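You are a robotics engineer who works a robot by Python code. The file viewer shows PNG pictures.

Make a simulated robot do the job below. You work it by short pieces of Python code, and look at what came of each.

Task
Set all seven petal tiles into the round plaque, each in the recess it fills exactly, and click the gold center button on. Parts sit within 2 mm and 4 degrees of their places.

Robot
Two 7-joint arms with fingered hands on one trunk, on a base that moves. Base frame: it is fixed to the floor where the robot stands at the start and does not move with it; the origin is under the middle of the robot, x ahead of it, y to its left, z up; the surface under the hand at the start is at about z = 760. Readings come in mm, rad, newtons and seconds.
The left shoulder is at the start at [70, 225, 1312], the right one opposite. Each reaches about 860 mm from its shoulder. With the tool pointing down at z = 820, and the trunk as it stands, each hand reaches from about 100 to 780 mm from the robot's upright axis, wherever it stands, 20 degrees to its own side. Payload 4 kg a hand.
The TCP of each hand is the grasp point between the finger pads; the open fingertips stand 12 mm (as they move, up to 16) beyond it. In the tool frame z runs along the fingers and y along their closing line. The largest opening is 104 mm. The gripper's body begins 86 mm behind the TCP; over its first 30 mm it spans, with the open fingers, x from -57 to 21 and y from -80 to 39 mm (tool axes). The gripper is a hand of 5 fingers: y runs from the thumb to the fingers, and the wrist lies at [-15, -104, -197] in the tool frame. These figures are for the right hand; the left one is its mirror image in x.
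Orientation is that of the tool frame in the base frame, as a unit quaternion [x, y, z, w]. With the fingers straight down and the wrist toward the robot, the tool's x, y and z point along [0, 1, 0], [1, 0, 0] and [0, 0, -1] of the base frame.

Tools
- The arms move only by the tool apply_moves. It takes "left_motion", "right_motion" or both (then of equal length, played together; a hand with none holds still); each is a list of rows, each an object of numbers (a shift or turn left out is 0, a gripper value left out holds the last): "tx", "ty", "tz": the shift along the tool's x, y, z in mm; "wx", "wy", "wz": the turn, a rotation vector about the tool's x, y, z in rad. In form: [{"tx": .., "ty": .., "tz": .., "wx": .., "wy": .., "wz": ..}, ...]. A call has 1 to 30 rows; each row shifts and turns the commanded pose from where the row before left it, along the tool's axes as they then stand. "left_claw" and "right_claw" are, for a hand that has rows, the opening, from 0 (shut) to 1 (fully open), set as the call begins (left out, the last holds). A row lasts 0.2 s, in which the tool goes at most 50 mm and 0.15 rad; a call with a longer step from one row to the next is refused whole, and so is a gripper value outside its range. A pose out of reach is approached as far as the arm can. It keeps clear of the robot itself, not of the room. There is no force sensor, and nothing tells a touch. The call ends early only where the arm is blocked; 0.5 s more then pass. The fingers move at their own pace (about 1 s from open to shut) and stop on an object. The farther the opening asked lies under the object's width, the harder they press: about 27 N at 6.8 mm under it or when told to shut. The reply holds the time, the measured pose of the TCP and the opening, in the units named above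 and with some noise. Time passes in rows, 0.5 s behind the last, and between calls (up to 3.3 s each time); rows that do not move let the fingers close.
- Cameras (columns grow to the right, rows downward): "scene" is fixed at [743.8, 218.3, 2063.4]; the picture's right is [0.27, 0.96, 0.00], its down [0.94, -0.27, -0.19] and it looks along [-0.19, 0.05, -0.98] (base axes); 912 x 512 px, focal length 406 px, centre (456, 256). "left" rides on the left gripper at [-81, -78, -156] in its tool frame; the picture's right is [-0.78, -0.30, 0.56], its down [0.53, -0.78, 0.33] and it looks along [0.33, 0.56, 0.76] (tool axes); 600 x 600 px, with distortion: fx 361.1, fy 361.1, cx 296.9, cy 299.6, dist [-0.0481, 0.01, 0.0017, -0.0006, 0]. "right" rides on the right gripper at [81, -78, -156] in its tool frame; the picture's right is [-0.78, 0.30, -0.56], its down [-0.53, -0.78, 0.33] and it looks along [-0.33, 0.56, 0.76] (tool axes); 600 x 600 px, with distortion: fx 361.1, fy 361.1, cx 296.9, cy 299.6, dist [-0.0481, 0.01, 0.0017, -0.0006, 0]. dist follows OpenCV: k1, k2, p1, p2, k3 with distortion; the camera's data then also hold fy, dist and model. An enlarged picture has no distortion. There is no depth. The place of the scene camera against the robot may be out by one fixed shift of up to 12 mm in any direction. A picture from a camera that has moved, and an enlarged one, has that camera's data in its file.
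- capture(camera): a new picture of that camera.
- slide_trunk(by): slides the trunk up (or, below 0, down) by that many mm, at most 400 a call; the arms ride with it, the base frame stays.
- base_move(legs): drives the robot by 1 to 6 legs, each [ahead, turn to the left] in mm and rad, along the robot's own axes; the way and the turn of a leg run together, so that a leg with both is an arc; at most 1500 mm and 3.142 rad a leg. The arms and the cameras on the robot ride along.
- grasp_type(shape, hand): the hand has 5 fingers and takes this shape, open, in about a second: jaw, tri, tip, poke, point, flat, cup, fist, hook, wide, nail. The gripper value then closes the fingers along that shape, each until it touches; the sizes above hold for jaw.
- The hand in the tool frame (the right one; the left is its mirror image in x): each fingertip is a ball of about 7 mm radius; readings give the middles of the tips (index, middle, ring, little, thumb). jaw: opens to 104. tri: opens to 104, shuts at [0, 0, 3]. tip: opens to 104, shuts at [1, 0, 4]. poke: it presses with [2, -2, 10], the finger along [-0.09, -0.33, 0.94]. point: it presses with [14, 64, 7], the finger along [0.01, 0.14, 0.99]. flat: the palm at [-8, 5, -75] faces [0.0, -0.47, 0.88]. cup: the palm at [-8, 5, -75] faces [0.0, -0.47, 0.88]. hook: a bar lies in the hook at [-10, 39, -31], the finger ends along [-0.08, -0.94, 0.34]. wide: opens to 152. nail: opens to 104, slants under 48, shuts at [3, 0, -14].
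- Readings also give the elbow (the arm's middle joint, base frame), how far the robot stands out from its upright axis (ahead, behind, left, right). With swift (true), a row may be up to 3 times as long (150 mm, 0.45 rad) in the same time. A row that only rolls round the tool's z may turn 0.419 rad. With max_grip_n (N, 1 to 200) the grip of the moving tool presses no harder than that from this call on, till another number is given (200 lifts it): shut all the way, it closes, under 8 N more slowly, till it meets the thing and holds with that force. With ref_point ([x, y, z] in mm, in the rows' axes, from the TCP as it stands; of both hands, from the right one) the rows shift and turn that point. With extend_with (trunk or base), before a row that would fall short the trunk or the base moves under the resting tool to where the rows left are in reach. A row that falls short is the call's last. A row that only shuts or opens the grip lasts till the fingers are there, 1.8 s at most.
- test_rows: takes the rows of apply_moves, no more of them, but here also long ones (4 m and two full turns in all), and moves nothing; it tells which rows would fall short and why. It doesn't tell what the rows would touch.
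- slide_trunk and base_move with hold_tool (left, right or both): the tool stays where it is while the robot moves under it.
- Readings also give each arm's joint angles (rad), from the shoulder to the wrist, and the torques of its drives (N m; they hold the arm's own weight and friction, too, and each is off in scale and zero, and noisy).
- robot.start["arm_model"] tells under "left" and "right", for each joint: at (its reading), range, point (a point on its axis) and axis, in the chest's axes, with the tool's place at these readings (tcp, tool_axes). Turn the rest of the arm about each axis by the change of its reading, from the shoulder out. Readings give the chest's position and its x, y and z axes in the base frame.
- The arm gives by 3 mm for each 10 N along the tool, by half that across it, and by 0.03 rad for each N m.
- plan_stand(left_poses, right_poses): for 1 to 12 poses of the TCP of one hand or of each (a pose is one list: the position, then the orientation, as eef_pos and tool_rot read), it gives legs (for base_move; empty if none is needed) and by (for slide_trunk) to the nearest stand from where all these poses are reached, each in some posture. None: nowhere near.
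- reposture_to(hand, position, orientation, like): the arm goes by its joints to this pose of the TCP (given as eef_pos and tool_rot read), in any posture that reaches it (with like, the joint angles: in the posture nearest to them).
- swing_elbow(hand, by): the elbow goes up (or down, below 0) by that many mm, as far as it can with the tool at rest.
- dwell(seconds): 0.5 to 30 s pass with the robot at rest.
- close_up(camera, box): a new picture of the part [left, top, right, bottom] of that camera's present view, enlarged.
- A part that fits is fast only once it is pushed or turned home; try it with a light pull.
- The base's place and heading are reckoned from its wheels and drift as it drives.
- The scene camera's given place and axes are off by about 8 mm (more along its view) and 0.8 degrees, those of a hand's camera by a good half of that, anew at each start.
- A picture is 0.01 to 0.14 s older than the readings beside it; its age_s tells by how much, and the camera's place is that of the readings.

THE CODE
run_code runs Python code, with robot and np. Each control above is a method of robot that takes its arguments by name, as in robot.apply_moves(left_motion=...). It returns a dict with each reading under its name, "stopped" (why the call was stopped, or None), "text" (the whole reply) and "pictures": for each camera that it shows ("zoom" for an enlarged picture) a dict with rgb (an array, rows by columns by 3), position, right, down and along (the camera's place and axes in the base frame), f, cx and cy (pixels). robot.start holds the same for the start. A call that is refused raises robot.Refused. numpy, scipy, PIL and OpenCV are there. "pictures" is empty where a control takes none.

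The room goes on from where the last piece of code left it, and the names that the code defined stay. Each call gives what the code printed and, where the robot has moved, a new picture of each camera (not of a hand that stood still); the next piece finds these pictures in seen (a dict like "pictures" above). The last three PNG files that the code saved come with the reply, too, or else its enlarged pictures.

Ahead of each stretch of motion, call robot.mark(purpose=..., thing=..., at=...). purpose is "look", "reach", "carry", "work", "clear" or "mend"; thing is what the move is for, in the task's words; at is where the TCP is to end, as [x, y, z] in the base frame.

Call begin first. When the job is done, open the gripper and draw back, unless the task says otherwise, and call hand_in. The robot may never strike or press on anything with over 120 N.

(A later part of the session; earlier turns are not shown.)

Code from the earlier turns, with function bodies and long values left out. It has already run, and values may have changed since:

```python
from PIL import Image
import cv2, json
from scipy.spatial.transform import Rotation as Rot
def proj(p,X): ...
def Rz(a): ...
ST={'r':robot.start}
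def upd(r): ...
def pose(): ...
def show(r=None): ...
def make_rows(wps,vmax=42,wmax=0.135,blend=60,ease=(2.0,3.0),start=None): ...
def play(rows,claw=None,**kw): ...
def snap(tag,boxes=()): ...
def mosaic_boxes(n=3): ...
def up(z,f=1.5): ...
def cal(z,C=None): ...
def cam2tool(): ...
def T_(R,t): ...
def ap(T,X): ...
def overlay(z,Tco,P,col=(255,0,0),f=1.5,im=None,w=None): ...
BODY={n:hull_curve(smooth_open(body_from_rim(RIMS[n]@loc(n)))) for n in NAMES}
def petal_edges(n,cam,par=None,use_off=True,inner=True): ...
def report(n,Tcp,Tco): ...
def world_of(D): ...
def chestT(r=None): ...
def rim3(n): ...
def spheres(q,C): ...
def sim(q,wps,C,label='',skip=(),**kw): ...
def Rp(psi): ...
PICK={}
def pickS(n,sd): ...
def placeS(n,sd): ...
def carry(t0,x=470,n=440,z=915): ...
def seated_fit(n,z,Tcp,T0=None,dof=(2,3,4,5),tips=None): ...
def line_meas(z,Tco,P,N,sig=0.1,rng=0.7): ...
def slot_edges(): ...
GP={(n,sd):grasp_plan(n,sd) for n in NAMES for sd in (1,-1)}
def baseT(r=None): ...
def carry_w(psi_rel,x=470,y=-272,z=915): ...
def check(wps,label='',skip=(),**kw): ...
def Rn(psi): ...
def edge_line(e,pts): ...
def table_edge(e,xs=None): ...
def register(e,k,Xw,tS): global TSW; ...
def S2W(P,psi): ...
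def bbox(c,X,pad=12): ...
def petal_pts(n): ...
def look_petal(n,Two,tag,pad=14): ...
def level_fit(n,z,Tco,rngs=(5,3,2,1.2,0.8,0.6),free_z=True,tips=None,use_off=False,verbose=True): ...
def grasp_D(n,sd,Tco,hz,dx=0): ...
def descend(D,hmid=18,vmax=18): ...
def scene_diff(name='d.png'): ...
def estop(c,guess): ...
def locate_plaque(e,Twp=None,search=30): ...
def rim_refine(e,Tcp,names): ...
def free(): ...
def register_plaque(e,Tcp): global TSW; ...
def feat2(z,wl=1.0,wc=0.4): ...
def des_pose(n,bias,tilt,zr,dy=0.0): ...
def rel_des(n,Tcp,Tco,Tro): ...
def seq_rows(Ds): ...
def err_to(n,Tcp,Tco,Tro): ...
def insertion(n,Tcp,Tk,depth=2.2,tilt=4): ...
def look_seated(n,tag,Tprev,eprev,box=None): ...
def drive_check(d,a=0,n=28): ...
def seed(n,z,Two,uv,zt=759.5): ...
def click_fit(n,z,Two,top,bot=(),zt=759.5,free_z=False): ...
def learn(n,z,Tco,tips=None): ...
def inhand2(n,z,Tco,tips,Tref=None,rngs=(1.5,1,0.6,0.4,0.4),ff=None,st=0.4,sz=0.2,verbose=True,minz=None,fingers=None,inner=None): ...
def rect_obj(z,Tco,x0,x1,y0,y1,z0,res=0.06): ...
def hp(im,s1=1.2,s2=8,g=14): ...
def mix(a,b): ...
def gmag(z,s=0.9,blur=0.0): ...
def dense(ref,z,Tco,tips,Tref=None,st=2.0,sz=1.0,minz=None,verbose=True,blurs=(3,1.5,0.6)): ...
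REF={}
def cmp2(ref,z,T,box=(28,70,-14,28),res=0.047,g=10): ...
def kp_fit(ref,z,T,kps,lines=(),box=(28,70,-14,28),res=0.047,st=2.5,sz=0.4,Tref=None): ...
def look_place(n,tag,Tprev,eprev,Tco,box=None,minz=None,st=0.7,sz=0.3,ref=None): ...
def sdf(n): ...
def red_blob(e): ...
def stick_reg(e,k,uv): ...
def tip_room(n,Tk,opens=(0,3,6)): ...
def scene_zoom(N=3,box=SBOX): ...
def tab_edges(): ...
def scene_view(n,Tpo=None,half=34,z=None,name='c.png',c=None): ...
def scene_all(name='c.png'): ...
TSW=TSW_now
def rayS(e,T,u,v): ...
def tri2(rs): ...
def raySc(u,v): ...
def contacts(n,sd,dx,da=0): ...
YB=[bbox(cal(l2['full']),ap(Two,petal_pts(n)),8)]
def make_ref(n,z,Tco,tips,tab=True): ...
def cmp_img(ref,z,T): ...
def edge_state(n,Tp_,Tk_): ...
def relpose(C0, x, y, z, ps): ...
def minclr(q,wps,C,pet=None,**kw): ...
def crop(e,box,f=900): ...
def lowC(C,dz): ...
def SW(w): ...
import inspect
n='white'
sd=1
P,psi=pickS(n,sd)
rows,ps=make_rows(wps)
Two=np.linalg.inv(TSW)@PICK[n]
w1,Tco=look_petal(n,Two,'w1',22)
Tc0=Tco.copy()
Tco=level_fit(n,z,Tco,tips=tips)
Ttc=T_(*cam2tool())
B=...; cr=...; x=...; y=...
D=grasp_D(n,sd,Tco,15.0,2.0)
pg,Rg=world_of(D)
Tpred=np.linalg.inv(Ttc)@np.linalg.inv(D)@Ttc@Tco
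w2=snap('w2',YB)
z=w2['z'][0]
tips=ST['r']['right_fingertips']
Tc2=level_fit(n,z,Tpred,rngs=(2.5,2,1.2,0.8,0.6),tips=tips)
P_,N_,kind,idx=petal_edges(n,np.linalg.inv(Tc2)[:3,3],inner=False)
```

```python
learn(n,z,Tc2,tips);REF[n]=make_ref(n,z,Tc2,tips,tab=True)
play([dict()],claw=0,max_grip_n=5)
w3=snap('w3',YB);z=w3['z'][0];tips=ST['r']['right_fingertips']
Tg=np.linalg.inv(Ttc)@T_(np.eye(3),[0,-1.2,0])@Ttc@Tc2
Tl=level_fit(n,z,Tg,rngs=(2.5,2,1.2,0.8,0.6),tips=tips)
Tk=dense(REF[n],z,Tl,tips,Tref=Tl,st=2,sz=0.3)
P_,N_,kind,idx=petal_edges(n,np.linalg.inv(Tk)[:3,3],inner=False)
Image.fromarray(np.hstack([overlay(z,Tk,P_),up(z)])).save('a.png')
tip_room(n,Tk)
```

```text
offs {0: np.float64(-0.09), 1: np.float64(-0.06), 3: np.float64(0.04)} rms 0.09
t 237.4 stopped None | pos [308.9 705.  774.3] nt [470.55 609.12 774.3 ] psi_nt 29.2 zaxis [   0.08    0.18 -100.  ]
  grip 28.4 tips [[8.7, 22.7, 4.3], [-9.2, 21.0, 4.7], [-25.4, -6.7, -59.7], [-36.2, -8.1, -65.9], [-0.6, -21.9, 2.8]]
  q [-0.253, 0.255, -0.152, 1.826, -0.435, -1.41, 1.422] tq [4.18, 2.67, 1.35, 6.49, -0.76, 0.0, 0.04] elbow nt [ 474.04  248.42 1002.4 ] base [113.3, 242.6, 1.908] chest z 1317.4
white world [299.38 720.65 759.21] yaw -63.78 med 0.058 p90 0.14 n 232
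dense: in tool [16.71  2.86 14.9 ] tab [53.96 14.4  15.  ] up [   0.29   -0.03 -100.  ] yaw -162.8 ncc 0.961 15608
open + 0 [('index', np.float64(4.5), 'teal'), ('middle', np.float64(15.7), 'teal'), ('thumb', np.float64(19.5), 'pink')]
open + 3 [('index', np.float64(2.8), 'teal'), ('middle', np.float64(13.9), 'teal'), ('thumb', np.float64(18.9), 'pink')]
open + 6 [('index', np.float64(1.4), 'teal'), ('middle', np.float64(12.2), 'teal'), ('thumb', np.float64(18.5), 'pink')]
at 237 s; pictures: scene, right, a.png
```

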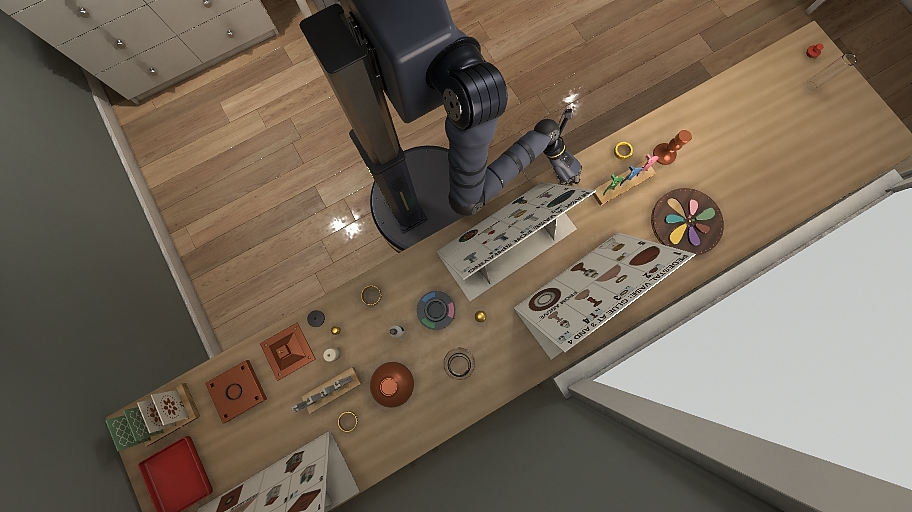

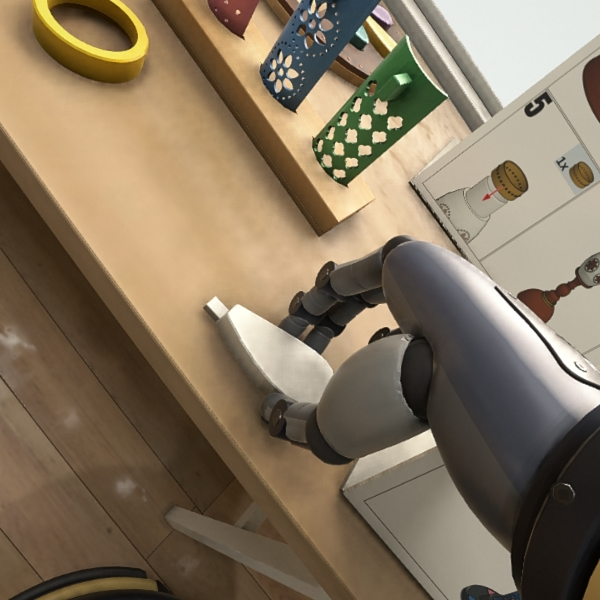

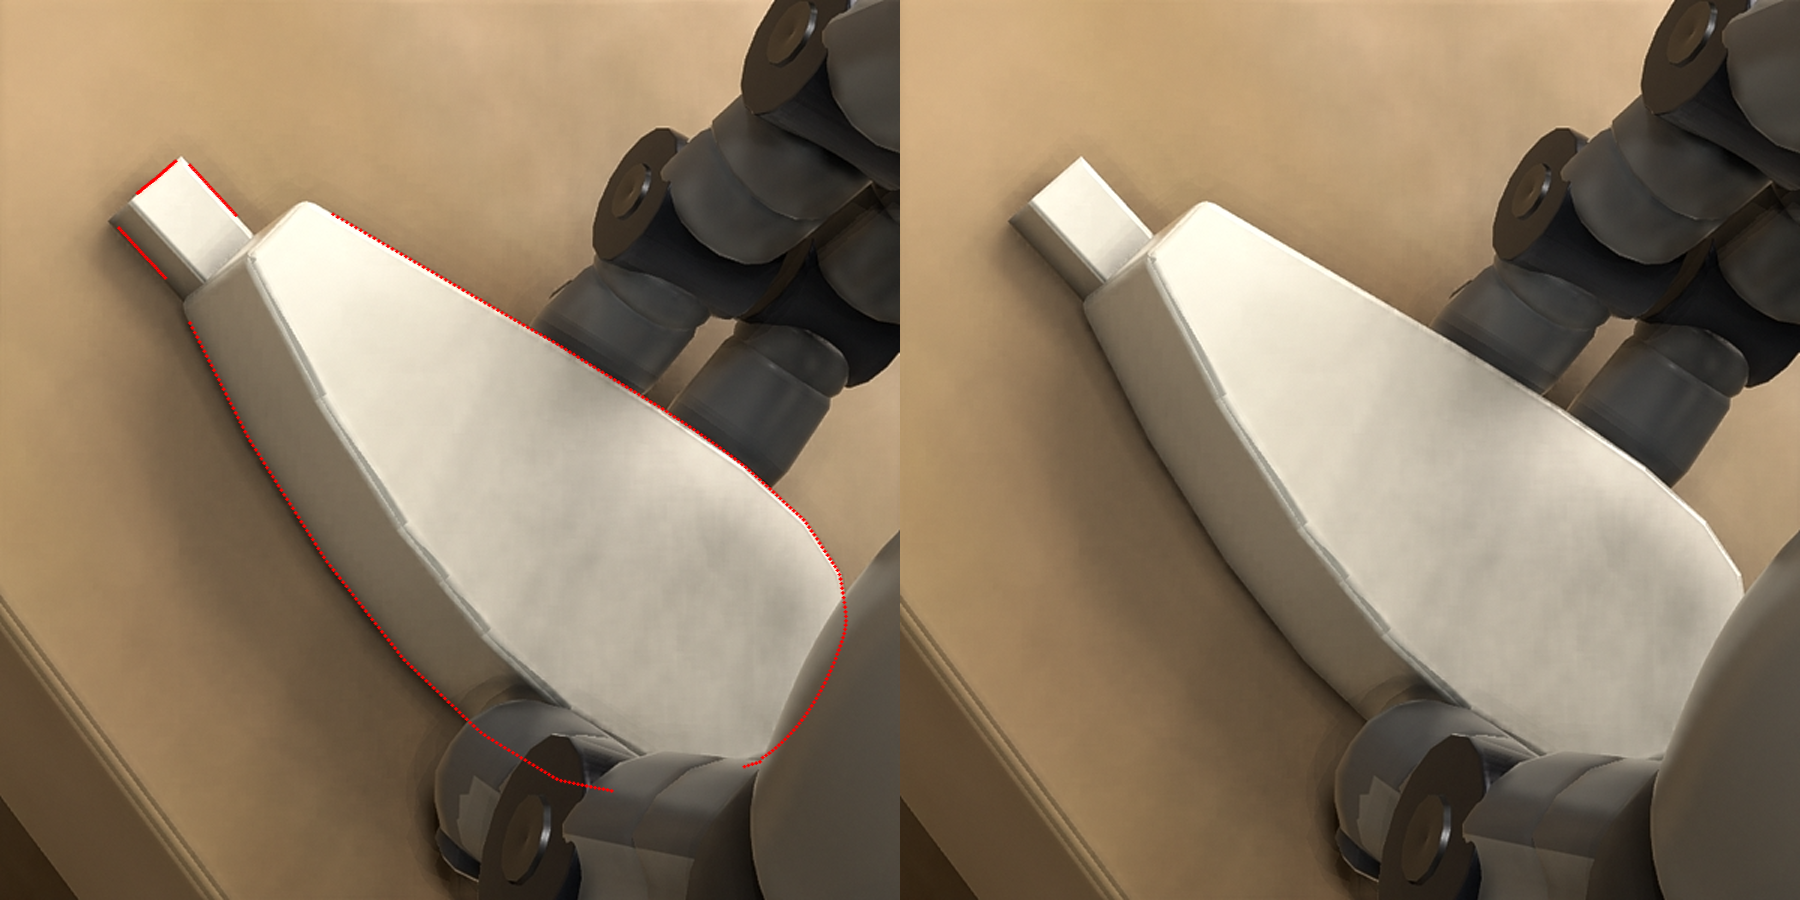

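```python
Tk=dense(REF[n],z,Tk,tips,Tref=Tc2,st=2,sz=0.15);Tkw=Tk
p,R=pose()
wl=[(p+[0,0,45],R),carry_w(-55,490,-255,900)]
qc=check(wl,'lift')
Pp,psp=placeS(n,sd)
off=np.linalg.inv(baseT())@chestT()
for t0 in (700,740,780,820):
    C=T_(Rz(np.radians(90.5)),[160,t0,0])@off
    for w in ([([700,1090,885],Rp(-10)),([790,960,865],Rp(-60))],[([690,1100,885],Rp(-15)),([800,1000,865],Rp(-55))]):
        q1=sim(qc,w+[(Pp+[0,3,46],Rp(psp)),(Pp+[0,0,4],Rp(psp))],C,f't0 {t0}')
```

```text
dense: in tool [16.81  2.54 14.37] tab [54.04 14.15 14.58] up [   0.47    0.24 -100.  ] yaw -162.68 ncc 0.963 15555
lift           rows  8 q [ 0.15  0.17 -0.29  1.88 -0.41 -1.73  1.14] err 0.0 marg j6 0.27 elbow [436. 377. 998.] [(21, 'board1', 'hand'), (76, 'stencils', 'hand'), (142, 'yring', 'tips')]
t0 700         rows 20 q [-0.04  0.25  0.87  1.42 -0.41 -1.84  1.91] err 0.0 marg j6 0.05 elbow [ 482.  775. 1002.] [(51, 'stencils', 'hand'), (66, 'stick', 'fore'), (162, 'board2', 'hand')]
t0 700         rows 19 q [-0.04  0.25  0.87  1.42 -0.41 -1.84  1.91] err 0.0 marg j6 0.06 elbow [ 482.  776. 1001.] [(51, 'stencils', 'hand'), (66, 'stick', 'fore'), (162, 'board2', 'hand')]
t0 740         rows 20 q [-0.13  0.22  0.92  1.49 -0.37 -1.82  1.88] err 0.0 marg j6 0.06 elbow [ 474.  786. 1000.] [(51, 'stencils', 'hand'), (64, 'stick', 'fore'), (162, 'board2', 'hand')]
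t0 740         rows 19 q [-0.13  0.22  0.93  1.49 -0.38 -1.82  1.87] err 0.0 marg j6 0.07 elbow [ 473.  787. 1000.] [(51, 'stencils', 'hand'), (64, 'stick', 'fore'), (162, 'board2', 'hand')]
t0 780         rows 21 q [-0.22  0.2   0.98  1.55 -0.33 -1.79  1.85] err 0.0 marg j6 0.07 elbow [ 466.  797. 1002.] [(51, 'stencils', 'hand'), (63, 'stick', 'fore'), (162, 'board2', 'hand')]
t0 780         rows 20 q [-0.21  0.19  0.98  1.55 -0.33 -1.79  1.84] err 0.0 marg j6 0.10 elbow [ 465.  799. 1002.] [(51, 'stencils', 'hand'), (62, 'stick', 'fore'), (162, 'board2', 'hand')]
t0 820         rows 21 q [-0.31  0.17  1.03  1.59 -0.27 -1.75  1.82] err 0.0 marg j6 0.10 elbow [ 459.  809. 1007.] [(51, 'stencils', 'hand'), (63, 'stick', 'fore'), (162, 'board2', 'hand')]
t0 820         rows 20 q [-0.3   0.17  1.04  1.59 -0.28 -1.75  1.81] err 0.0 marg j6 0.13 elbow [ 457.  811. 1006.] [(51, 'stencils', 'hand'), (62, 'stick', 'fore'), (162, 'board2', 'hand')]
at 237 s; pictures: none, as the robot has not moved
```

```python
rows,ps=make_rows(wl,blend=25,vmax=36,ease=(2.5,2.5))
robot.mark(purpose='carry',thing='white petal tile',at=[float(v) for v in S2W(Pp,psp)[0]])
play(rows)
w4=snap('w4',YB);z=w4['z'][0];tips=ST['r']['right_fingertips']
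Tk=dense(REF[n],z,Tk,tips,Tref=Tkw,st=2,sz=0.3)
P_,N_,kind,idx=petal_edges(n,np.linalg.inv(Tk)[:3,3],inner=False)
Image.fromarray(np.hstack([overlay(z,Tk,P_),up(z)])).save('a.png')
drive_check(555,-0.012)
```

```text
t 239.7 stopped None | pos [191.7 792.1 899.6] nt [377.95 722.03 899.6 ] psi_nt 40.3 zaxis [   0.51   -0.37 -100.  ]
  grip 29.2 tips [[8.7, 22.7, 4.3], [-9.2, 21.0, 4.7], [-25.3, -4.5, -63.8], [-37.3, -6.6, -68.9], [-0.6, -21.9, 2.8]]
  q [0.176, 0.223, -0.344, 1.861, -0.356, -1.758, 1.19] tq [10.16, 0.76, 1.41, 6.02, -0.81, 0.25, 0.11] elbow nt [ 446.56  381.45 1001.3 ] base [113.3, 242.6, 1.908] chest z 1318.0
dense: in tool [16.65  2.25 14.84] tab [53.98 13.46 16.15] up [  3.07   1.45 -99.94] yaw -163.29 ncc 0.829 15563
[(83, 'board1', 'upper'), (118, 'stick', 'upper'), (118, 'yring', 'tips')] leg 64 end [157. 787.] 90.2
at 240 s; pictures: scene, right, a.png
```

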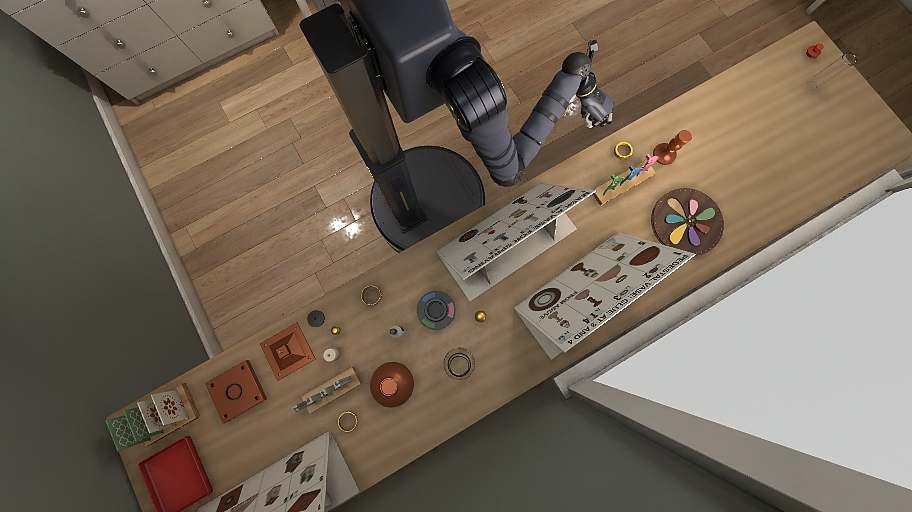

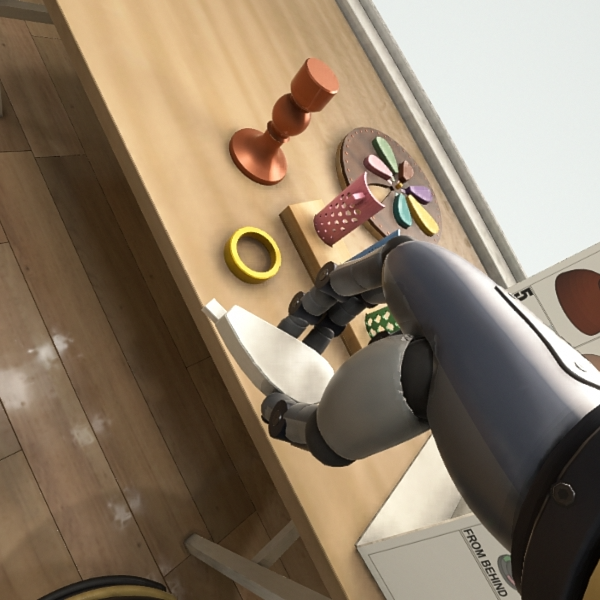

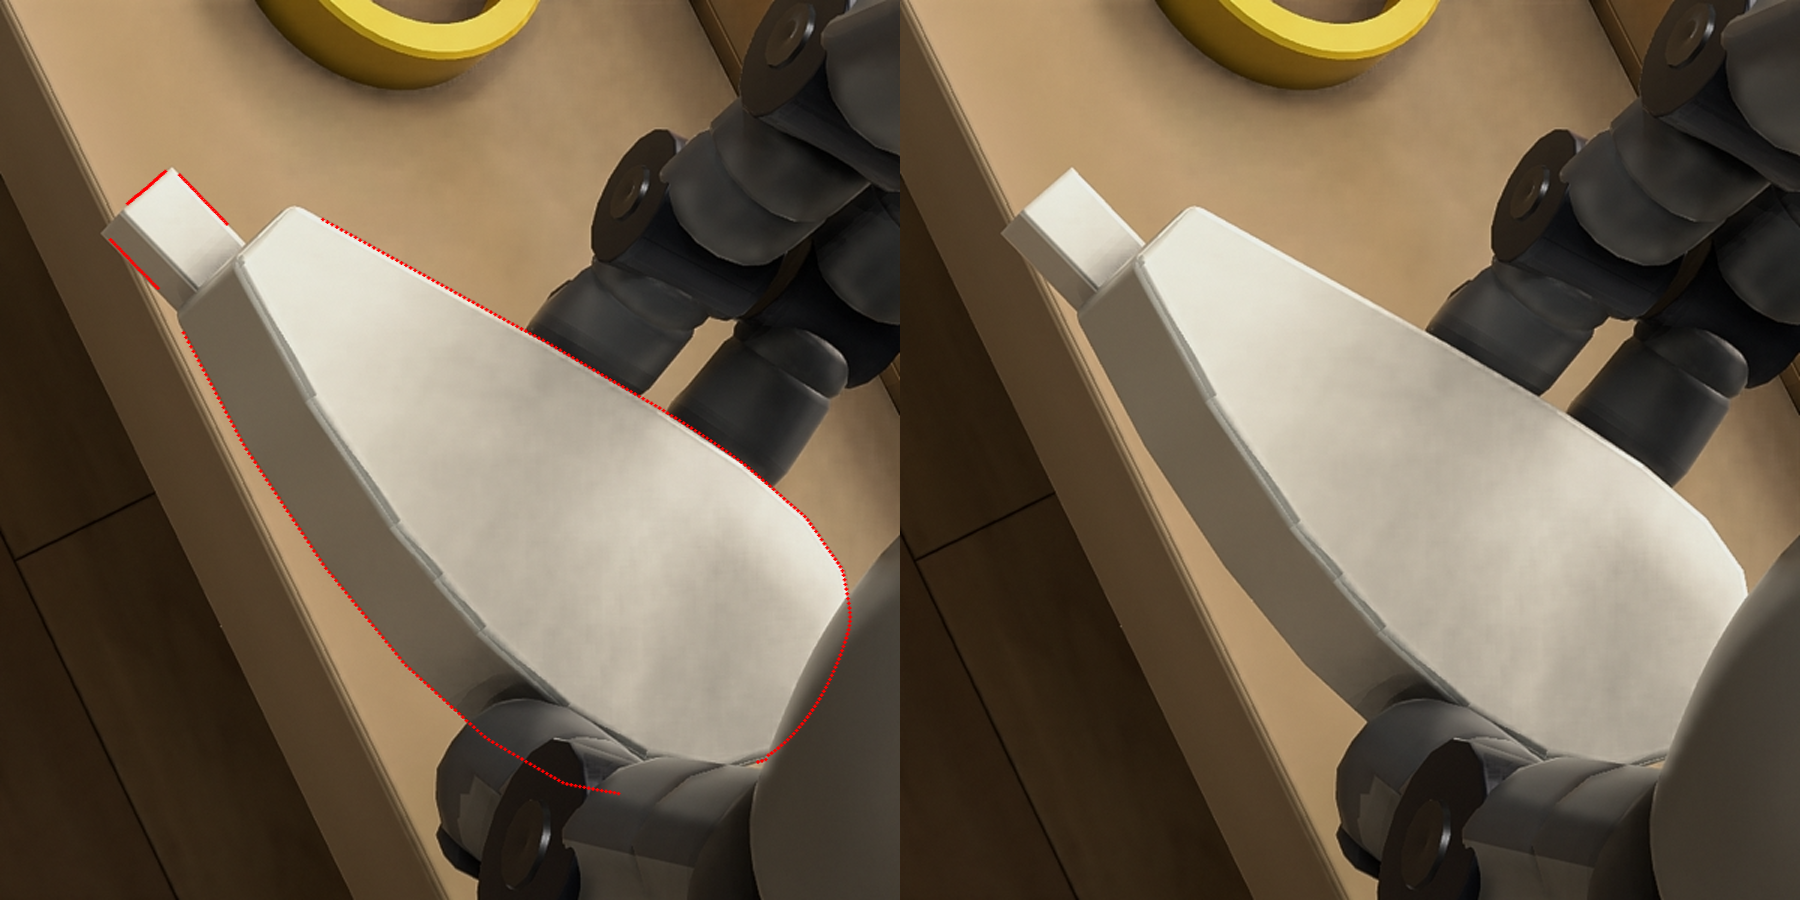

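```python
r=upd(robot.base_move(legs=[[545,-0.012]]));show(r)
e=snap('w5',YB);k=table_edge(e)
Tk=dense(REF[n],e['z'][0],Tk,ST['r']['right_fingertips'],Tref=Tk,st=2,sz=0.3)
T=TSW@baseT();print(T[:2,3],np.degrees(np.arctan2(T[1,0],T[0,0])))
c=cal(e['full']);Ti=np.linalg.inv(TSW)
print('stick',proj(c,ap(Ti,[602,962,760])))
Image.fromarray(cv2.resize(e['full']['rgb'],None,fx=2,fy=2,interpolation=cv2.INTER_CUBIC)).save('a.png')
```

```text
t 243.0 stopped None | pos [  15.3 1295.1  899.9] nt [ 328.71 1252.78  899.9 ] psi_nt 40.4 zaxis [   0.13   -0.25 -100.  ]
  grip 28.5 tips [[9.4, 20.9, 4.1], [-9.2, 21.0, 4.7], [-25.3, -4.5, -63.8], [-37.3, -6.6, -68.9], [-0.6, -21.9, 2.8]]
  q [0.175, 0.223, -0.342, 1.864, -0.356, -1.758, 1.19] tq [9.57, 1.42, 1.38, 6.34, -0.77, 0.28, 0.14] elbow nt [ 400.42  913.9  1002.7 ] base [-66.7, 748.1, 1.915] chest z 1318.3
edge slope deg -0.68 dist -302.2 inliers 28 / 33
dense: in tool [16.5   1.73 14.82] tab [53.89 12.75 16.17] up [  3.28   1.09 -99.94] yaw -163.57 ncc 0.824 15384
[151.21 768.54] 91.27715058528905
stick [[461.99 550.98]]
at 243 s; pictures: scene, right, left, a.png
```

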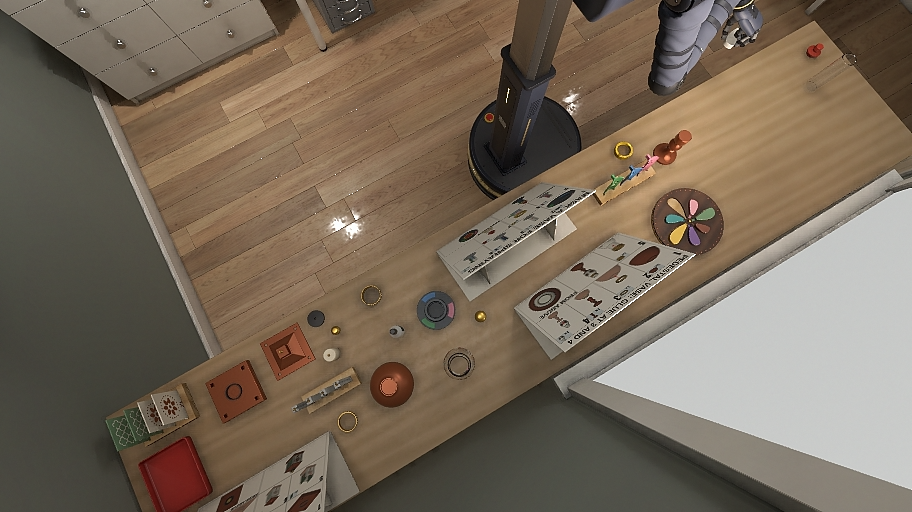

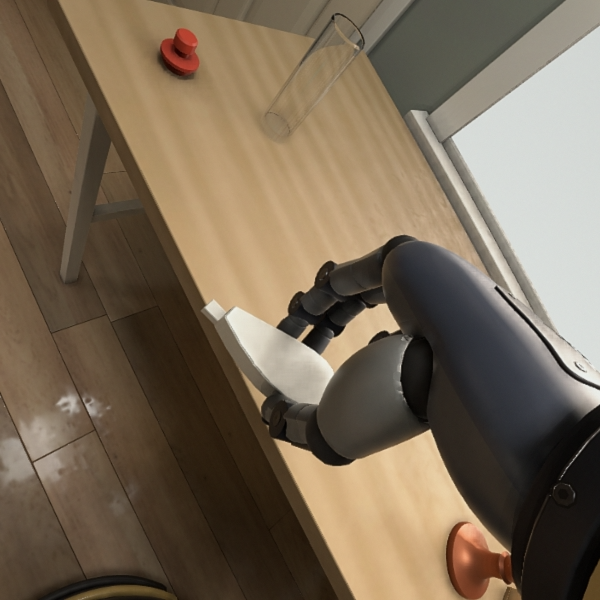

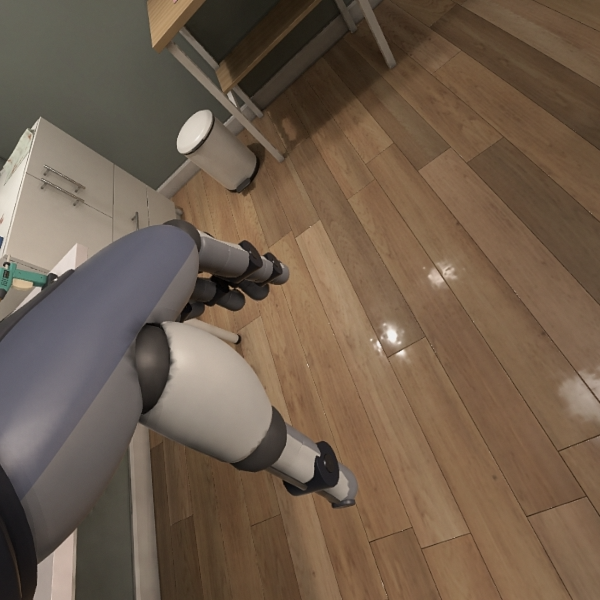

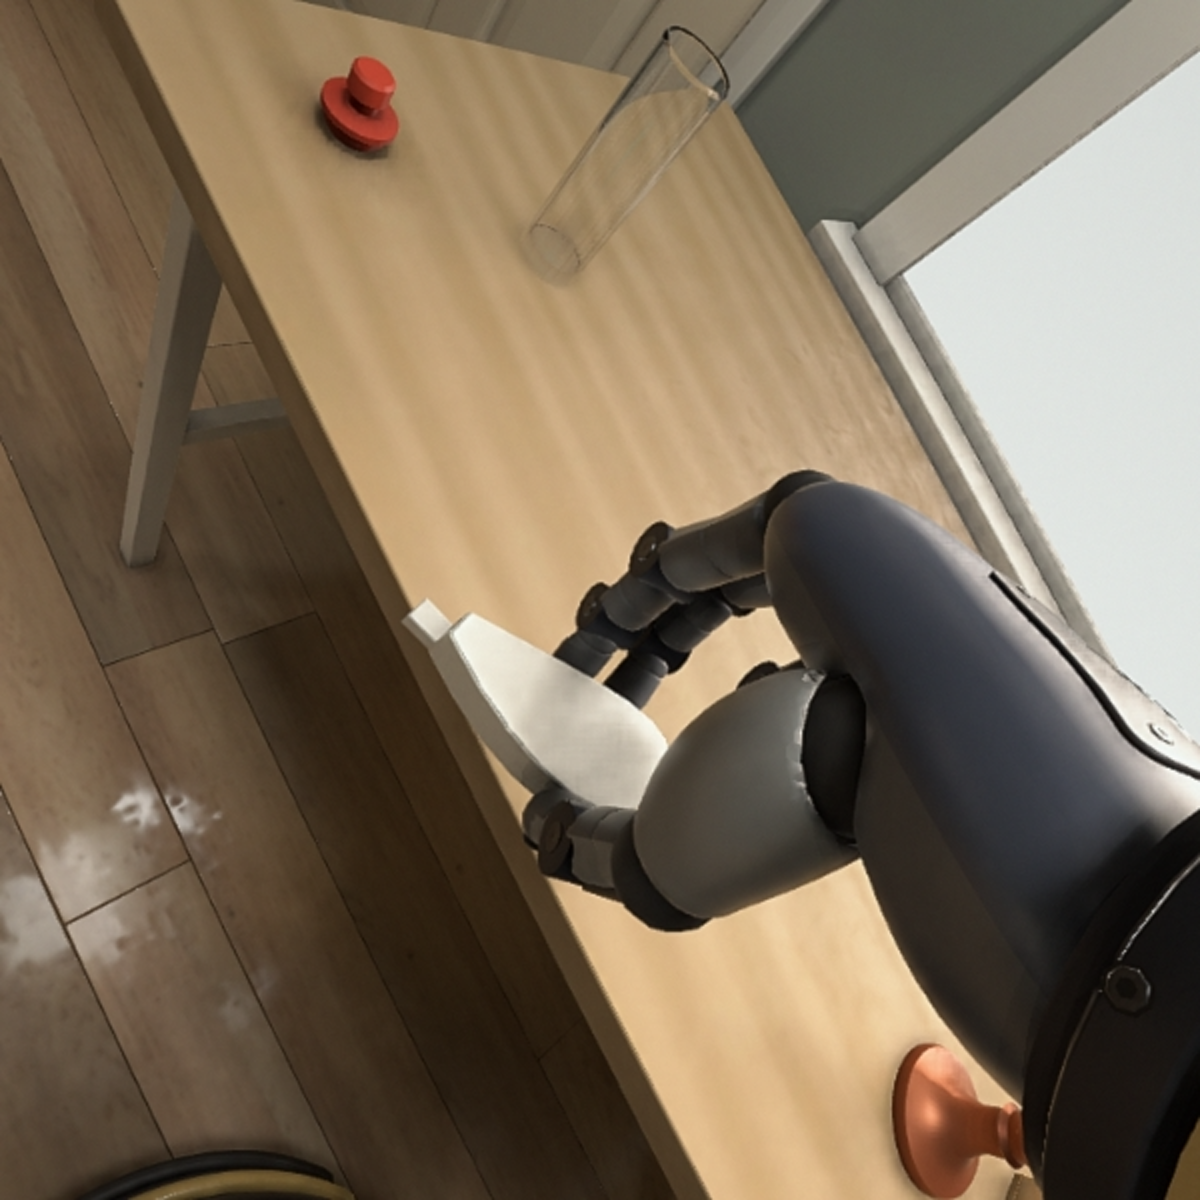

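```python
stick_reg(e,k,[(462,522),(453,528),(447.5,542),(446,558),(449,575),(456,590),(465,598)])
wps=[S2W([700,1110,885],-15),S2W([805,1000,865],-55),S2W(Pp+[0,3,46],psp)]
check(wps,'swing');check(wps+[S2W(Pp+[0,0,4],psp)],'place')
rows,ps=make_rows(wps,vmax=40,wmax=0.125,ease=(2.5,3.5));print(len(rows),robot.test_rows(right_motion=rows)['text'][:300])
```

```text
[ 300.   1066.45   37.59] [-0.3 -0.1 -0.1  0.6 -0.1 -0.5 -0.1 -1.2]
base in S [149. 781.] 90.67
stick [[599.3 962.  760. ]]
swing          rows 19 q [-0.26  0.25  0.95  1.65 -0.27 -1.92  1.84] err 0.0 marg j6 0.09 elbow [ 479.  783. 1010.] [(62, 'stencils', 'hand'), (93, 'stick', 'fore'), (166, 'board2', 'hand')]
place          rows 20 q [-0.24  0.24  0.94  1.52 -0.27 -1.8   1.89] err 0.0 marg j6 0.09 elbow [ 473.  788. 1008.] [(51, 'stencils', 'hand'), (66, 'stick', 'fore'), (162, 'board2', 'hand')]
20 every row is in reach
right fingertips at the last pose, as now bent (base frame): [[503.0, 1031.0, 829.0], [488.0, 1021.0, 829.0], [460.0, 1033.0, 897.0], [449.0, 1027.0, 902.0], [471.0, 1062.0, 830.0]]
at 243 s; pictures: scene
```

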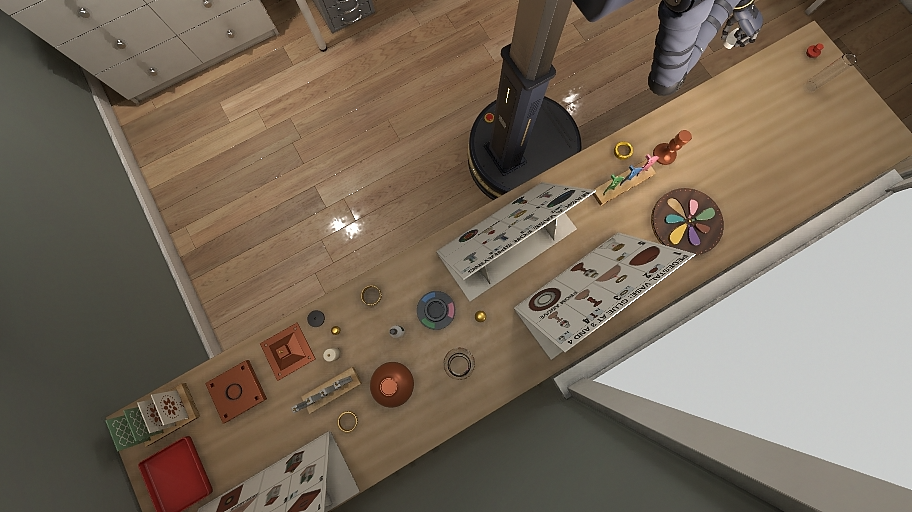

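```python
robot.mark(purpose='carry',thing='white petal tile',at=[float(v) for v in S2W(Pp,psp)[0]])
play(rows)
h=snap('w6',mosaic_boxes(3)+YB);z=h['z'][9];tips=ST['r']['right_fingertips']
Tp=locate_plaque(h);Tp=rim_refine(h,Tp,['white']);register_plaque(h,Tp)
Tk=dense(REF[n],z,Tk,tips,Tref=Tk,st=2,sz=0.3);report(n,Tp,Tk);tip_room(n,Tk)
P_,N_,kind,idx=petal_edges(n,np.linalg.inv(Tk)[:3,3],inner=False)
im=overlay(z,Tp,rim3(n),(0,255,0),im=overlay(z,Tk,P_));Image.fromarray(np.hstack([im,up(z)])).save('a.png')
```

```text
t 247.3 stopped None | pos [ 484.1 1042.5  831.9] nt [722.32 894.1  831.9 ] psi_nt -69.4 zaxis [  -0.01   -0.63 -100.  ]
  grip 29.5 tips [[9.4, 20.9, 4.1], [-9.2, 21.0, 4.7], [-25.3, -4.5, -63.8], [-37.3, -6.6, -68.9], [-0.6, -21.9, 2.8]]
  q [-0.251, 0.255, 0.962, 1.639, -0.278, -1.916, 1.829] tq [-0.62, 9.86, 2.04, 5.93, -0.76, -0.41, 0.03] elbow nt [ 443.66  778.8  1010.  ] base [-66.6, 748.0, 1.915] chest z 1317.6
coarse 5.15 -0.5 [-4. -4. -0.]
dots 24 24 median res mm 0.019 max 0.09
plaque [ 542.73 1059.22  778.22] [ -0.16  -0.2  100.  ] 5.24
rim shift -0.0 [-0.02  0.01] 10 med 0.021
base in S [155. 781.] 90.91
dense: in tool [17.04  1.9  14.93] tab [54.49 12.68 16.54] up [  3.79   1.7  -99.91] yaw -163.94 ncc 0.809 15583
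white tab end d [-6.72 -5.42 37.57] round end d [-6.83 -5.07 41.08] rot deg [-0.12 -2.51  0.25]
open + 0 [('index', np.float64(6.0), 'teal'), ('middle', np.float64(16.6), 'teal'), ('thumb', np.float64(19.5), 'pink')]
open + 3 [('index', np.float64(4.2), 'teal'), ('middle', np.float64(14.9), 'teal'), ('thumb', np.float64(18.9), 'pink')]
open + 6 [('index', np.float64(2.7), 'teal'), ('middle', np.float64(13.2), 'teal'), ('thumb', np.float64(18.4), 'pink')]
at 247 s; pictures: scene, right, a.png
```

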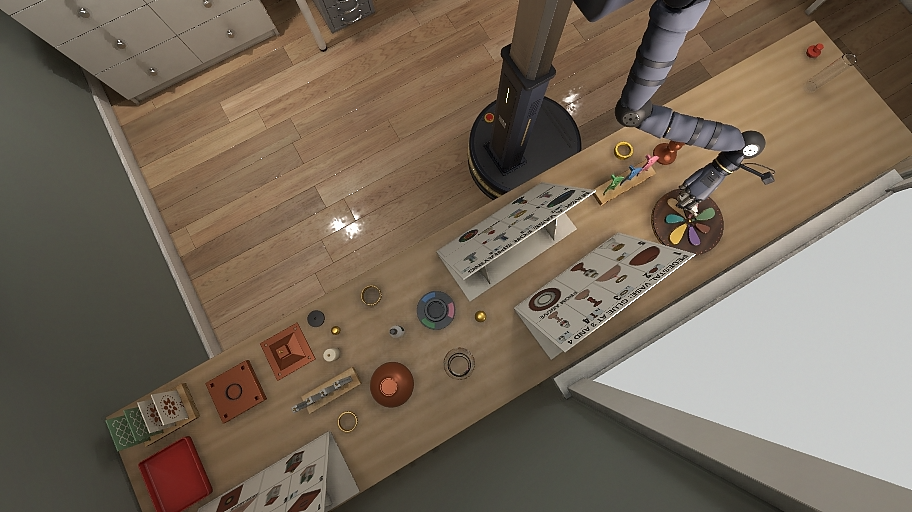

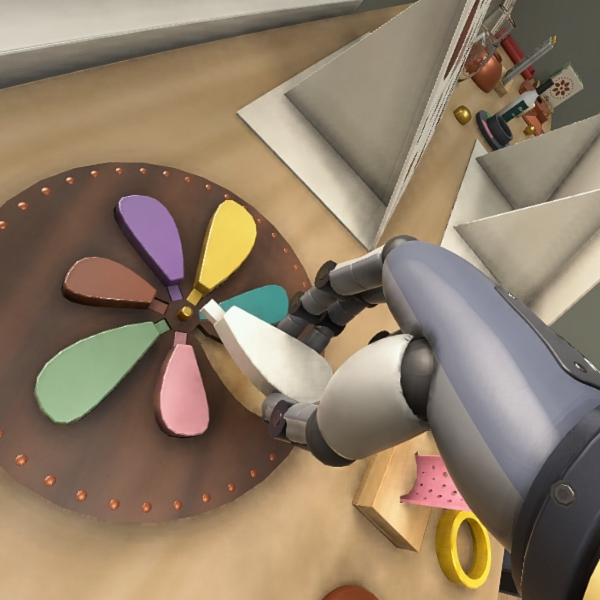

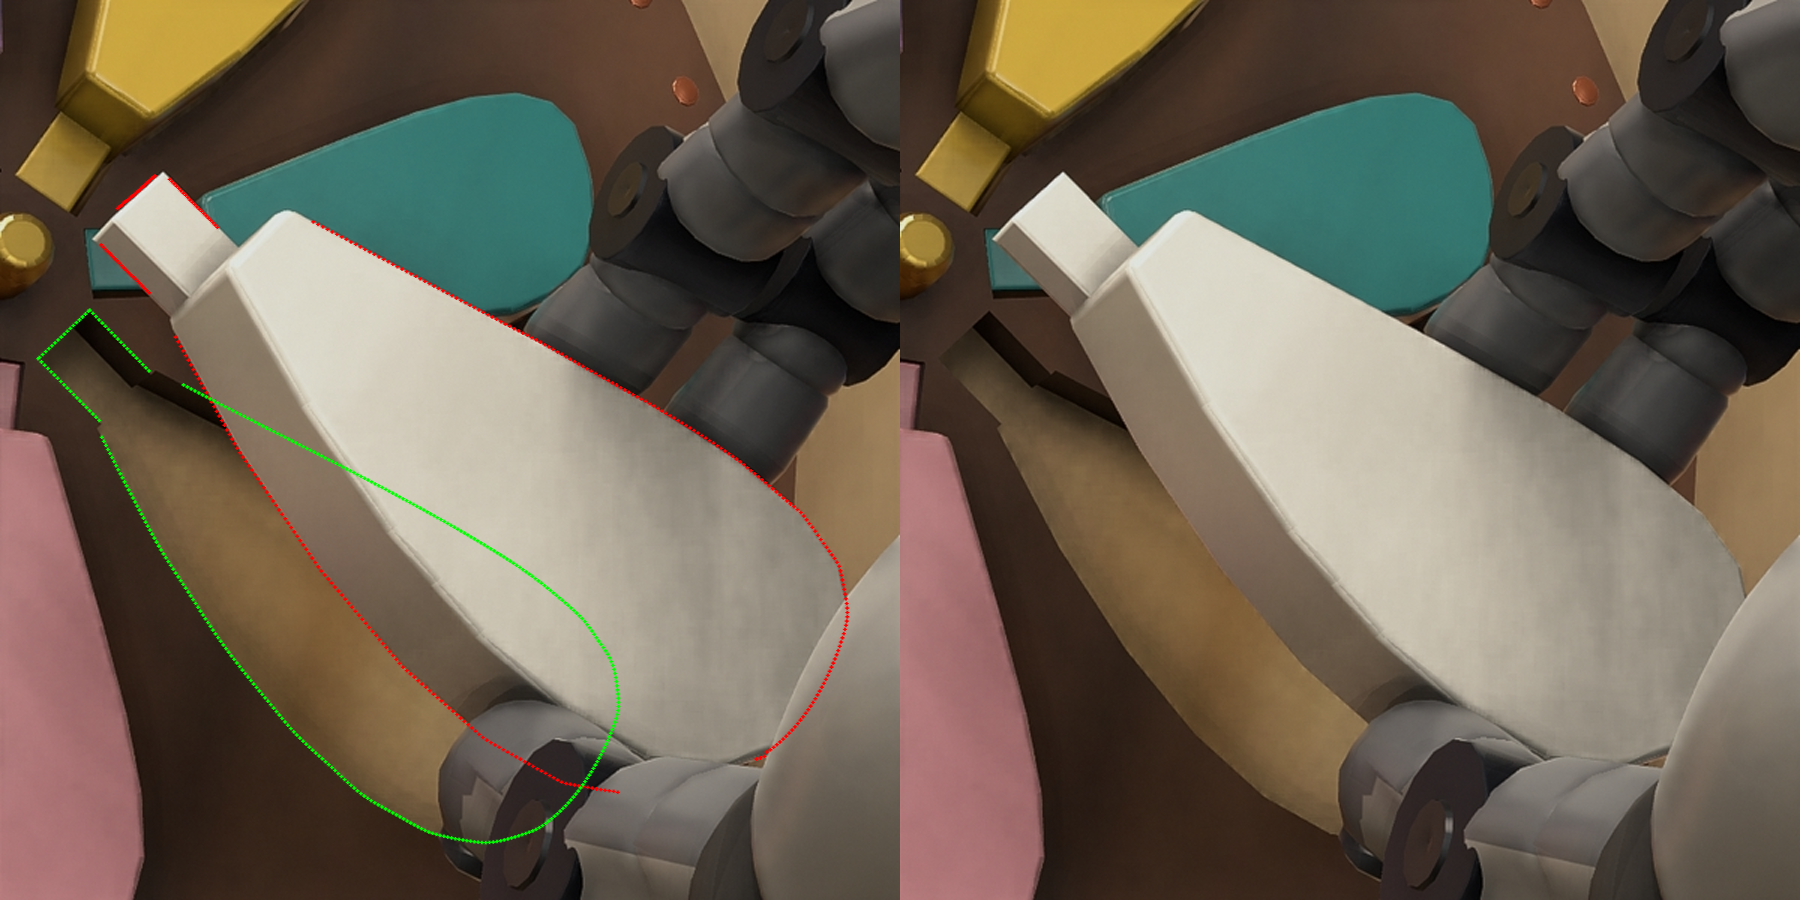

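```python
bz=robot.close_up(camera='right',box=[432,84,492,144])['pictures']['zoom'];bz_r=ST['r']
Image.fromarray(up(bz)).save('b.png')
refB=make_ref(n,z,Tk,tips)
D=rel_des(n,Tp,Tk,des_pose(n,0.4,-2.2,5.4))
pg,_=world_of(D)
robot.mark(purpose='carry',thing='white petal tile',at=[float(v) for v in pg])
play(descend(D,hmid=18,vmax=14))
w7,Tp7,Tk7=look_place(n,'w7',Tp,h,Tk,YB,ref=refB)
zs=scene_view(n,np.linalg.inv(Tp7)@Tk7,half=26)
```

```text
t 248.6 stopped None | pos [ 478.  1035.4  797.7] nt [714.68 888.69 797.7 ] psi_nt -69.9 zaxis [  0.73  -1.03 -99.99]
  grip 29.5 tips [[9.4, 20.9, 4.1], [-9.2, 21.0, 4.7], [-25.3, -4.5, -63.8], [-37.3, -6.6, -68.9], [0.6, -21.8, 3.0]]
  q [-0.243, 0.216, 0.946, 1.566, -0.302, -1.827, 1.878] tq [0.83, 8.81, 1.74, 5.44, -0.87, -0.3, 0.13] elbow nt [ 430.84  776.95 1005.4 ] base [-66.6, 748.0, 1.915] chest z 1317.6
coarse 4.88 0.0 [1. 0. 0.]
dots 21 21 median res mm 0.018 max 0.09
plaque [ 543.52 1059.26  778.03] [ -0.09   0.1  100.  ] 5.15
dense: in tool [17.15  2.   15.  ] tab [54.46 13.22 16.7 ] up [  4.21   1.09 -99.91] yaw -163.26 ncc 0.919 15223
white tab end d [ 1.21 -0.26  3.33] round end d [ 1.25 -1.42  6.62] rot deg [ 0.63 -2.29 -0.81]
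at 249 s; pictures: scene, right, b.png, a.png, c.png
```

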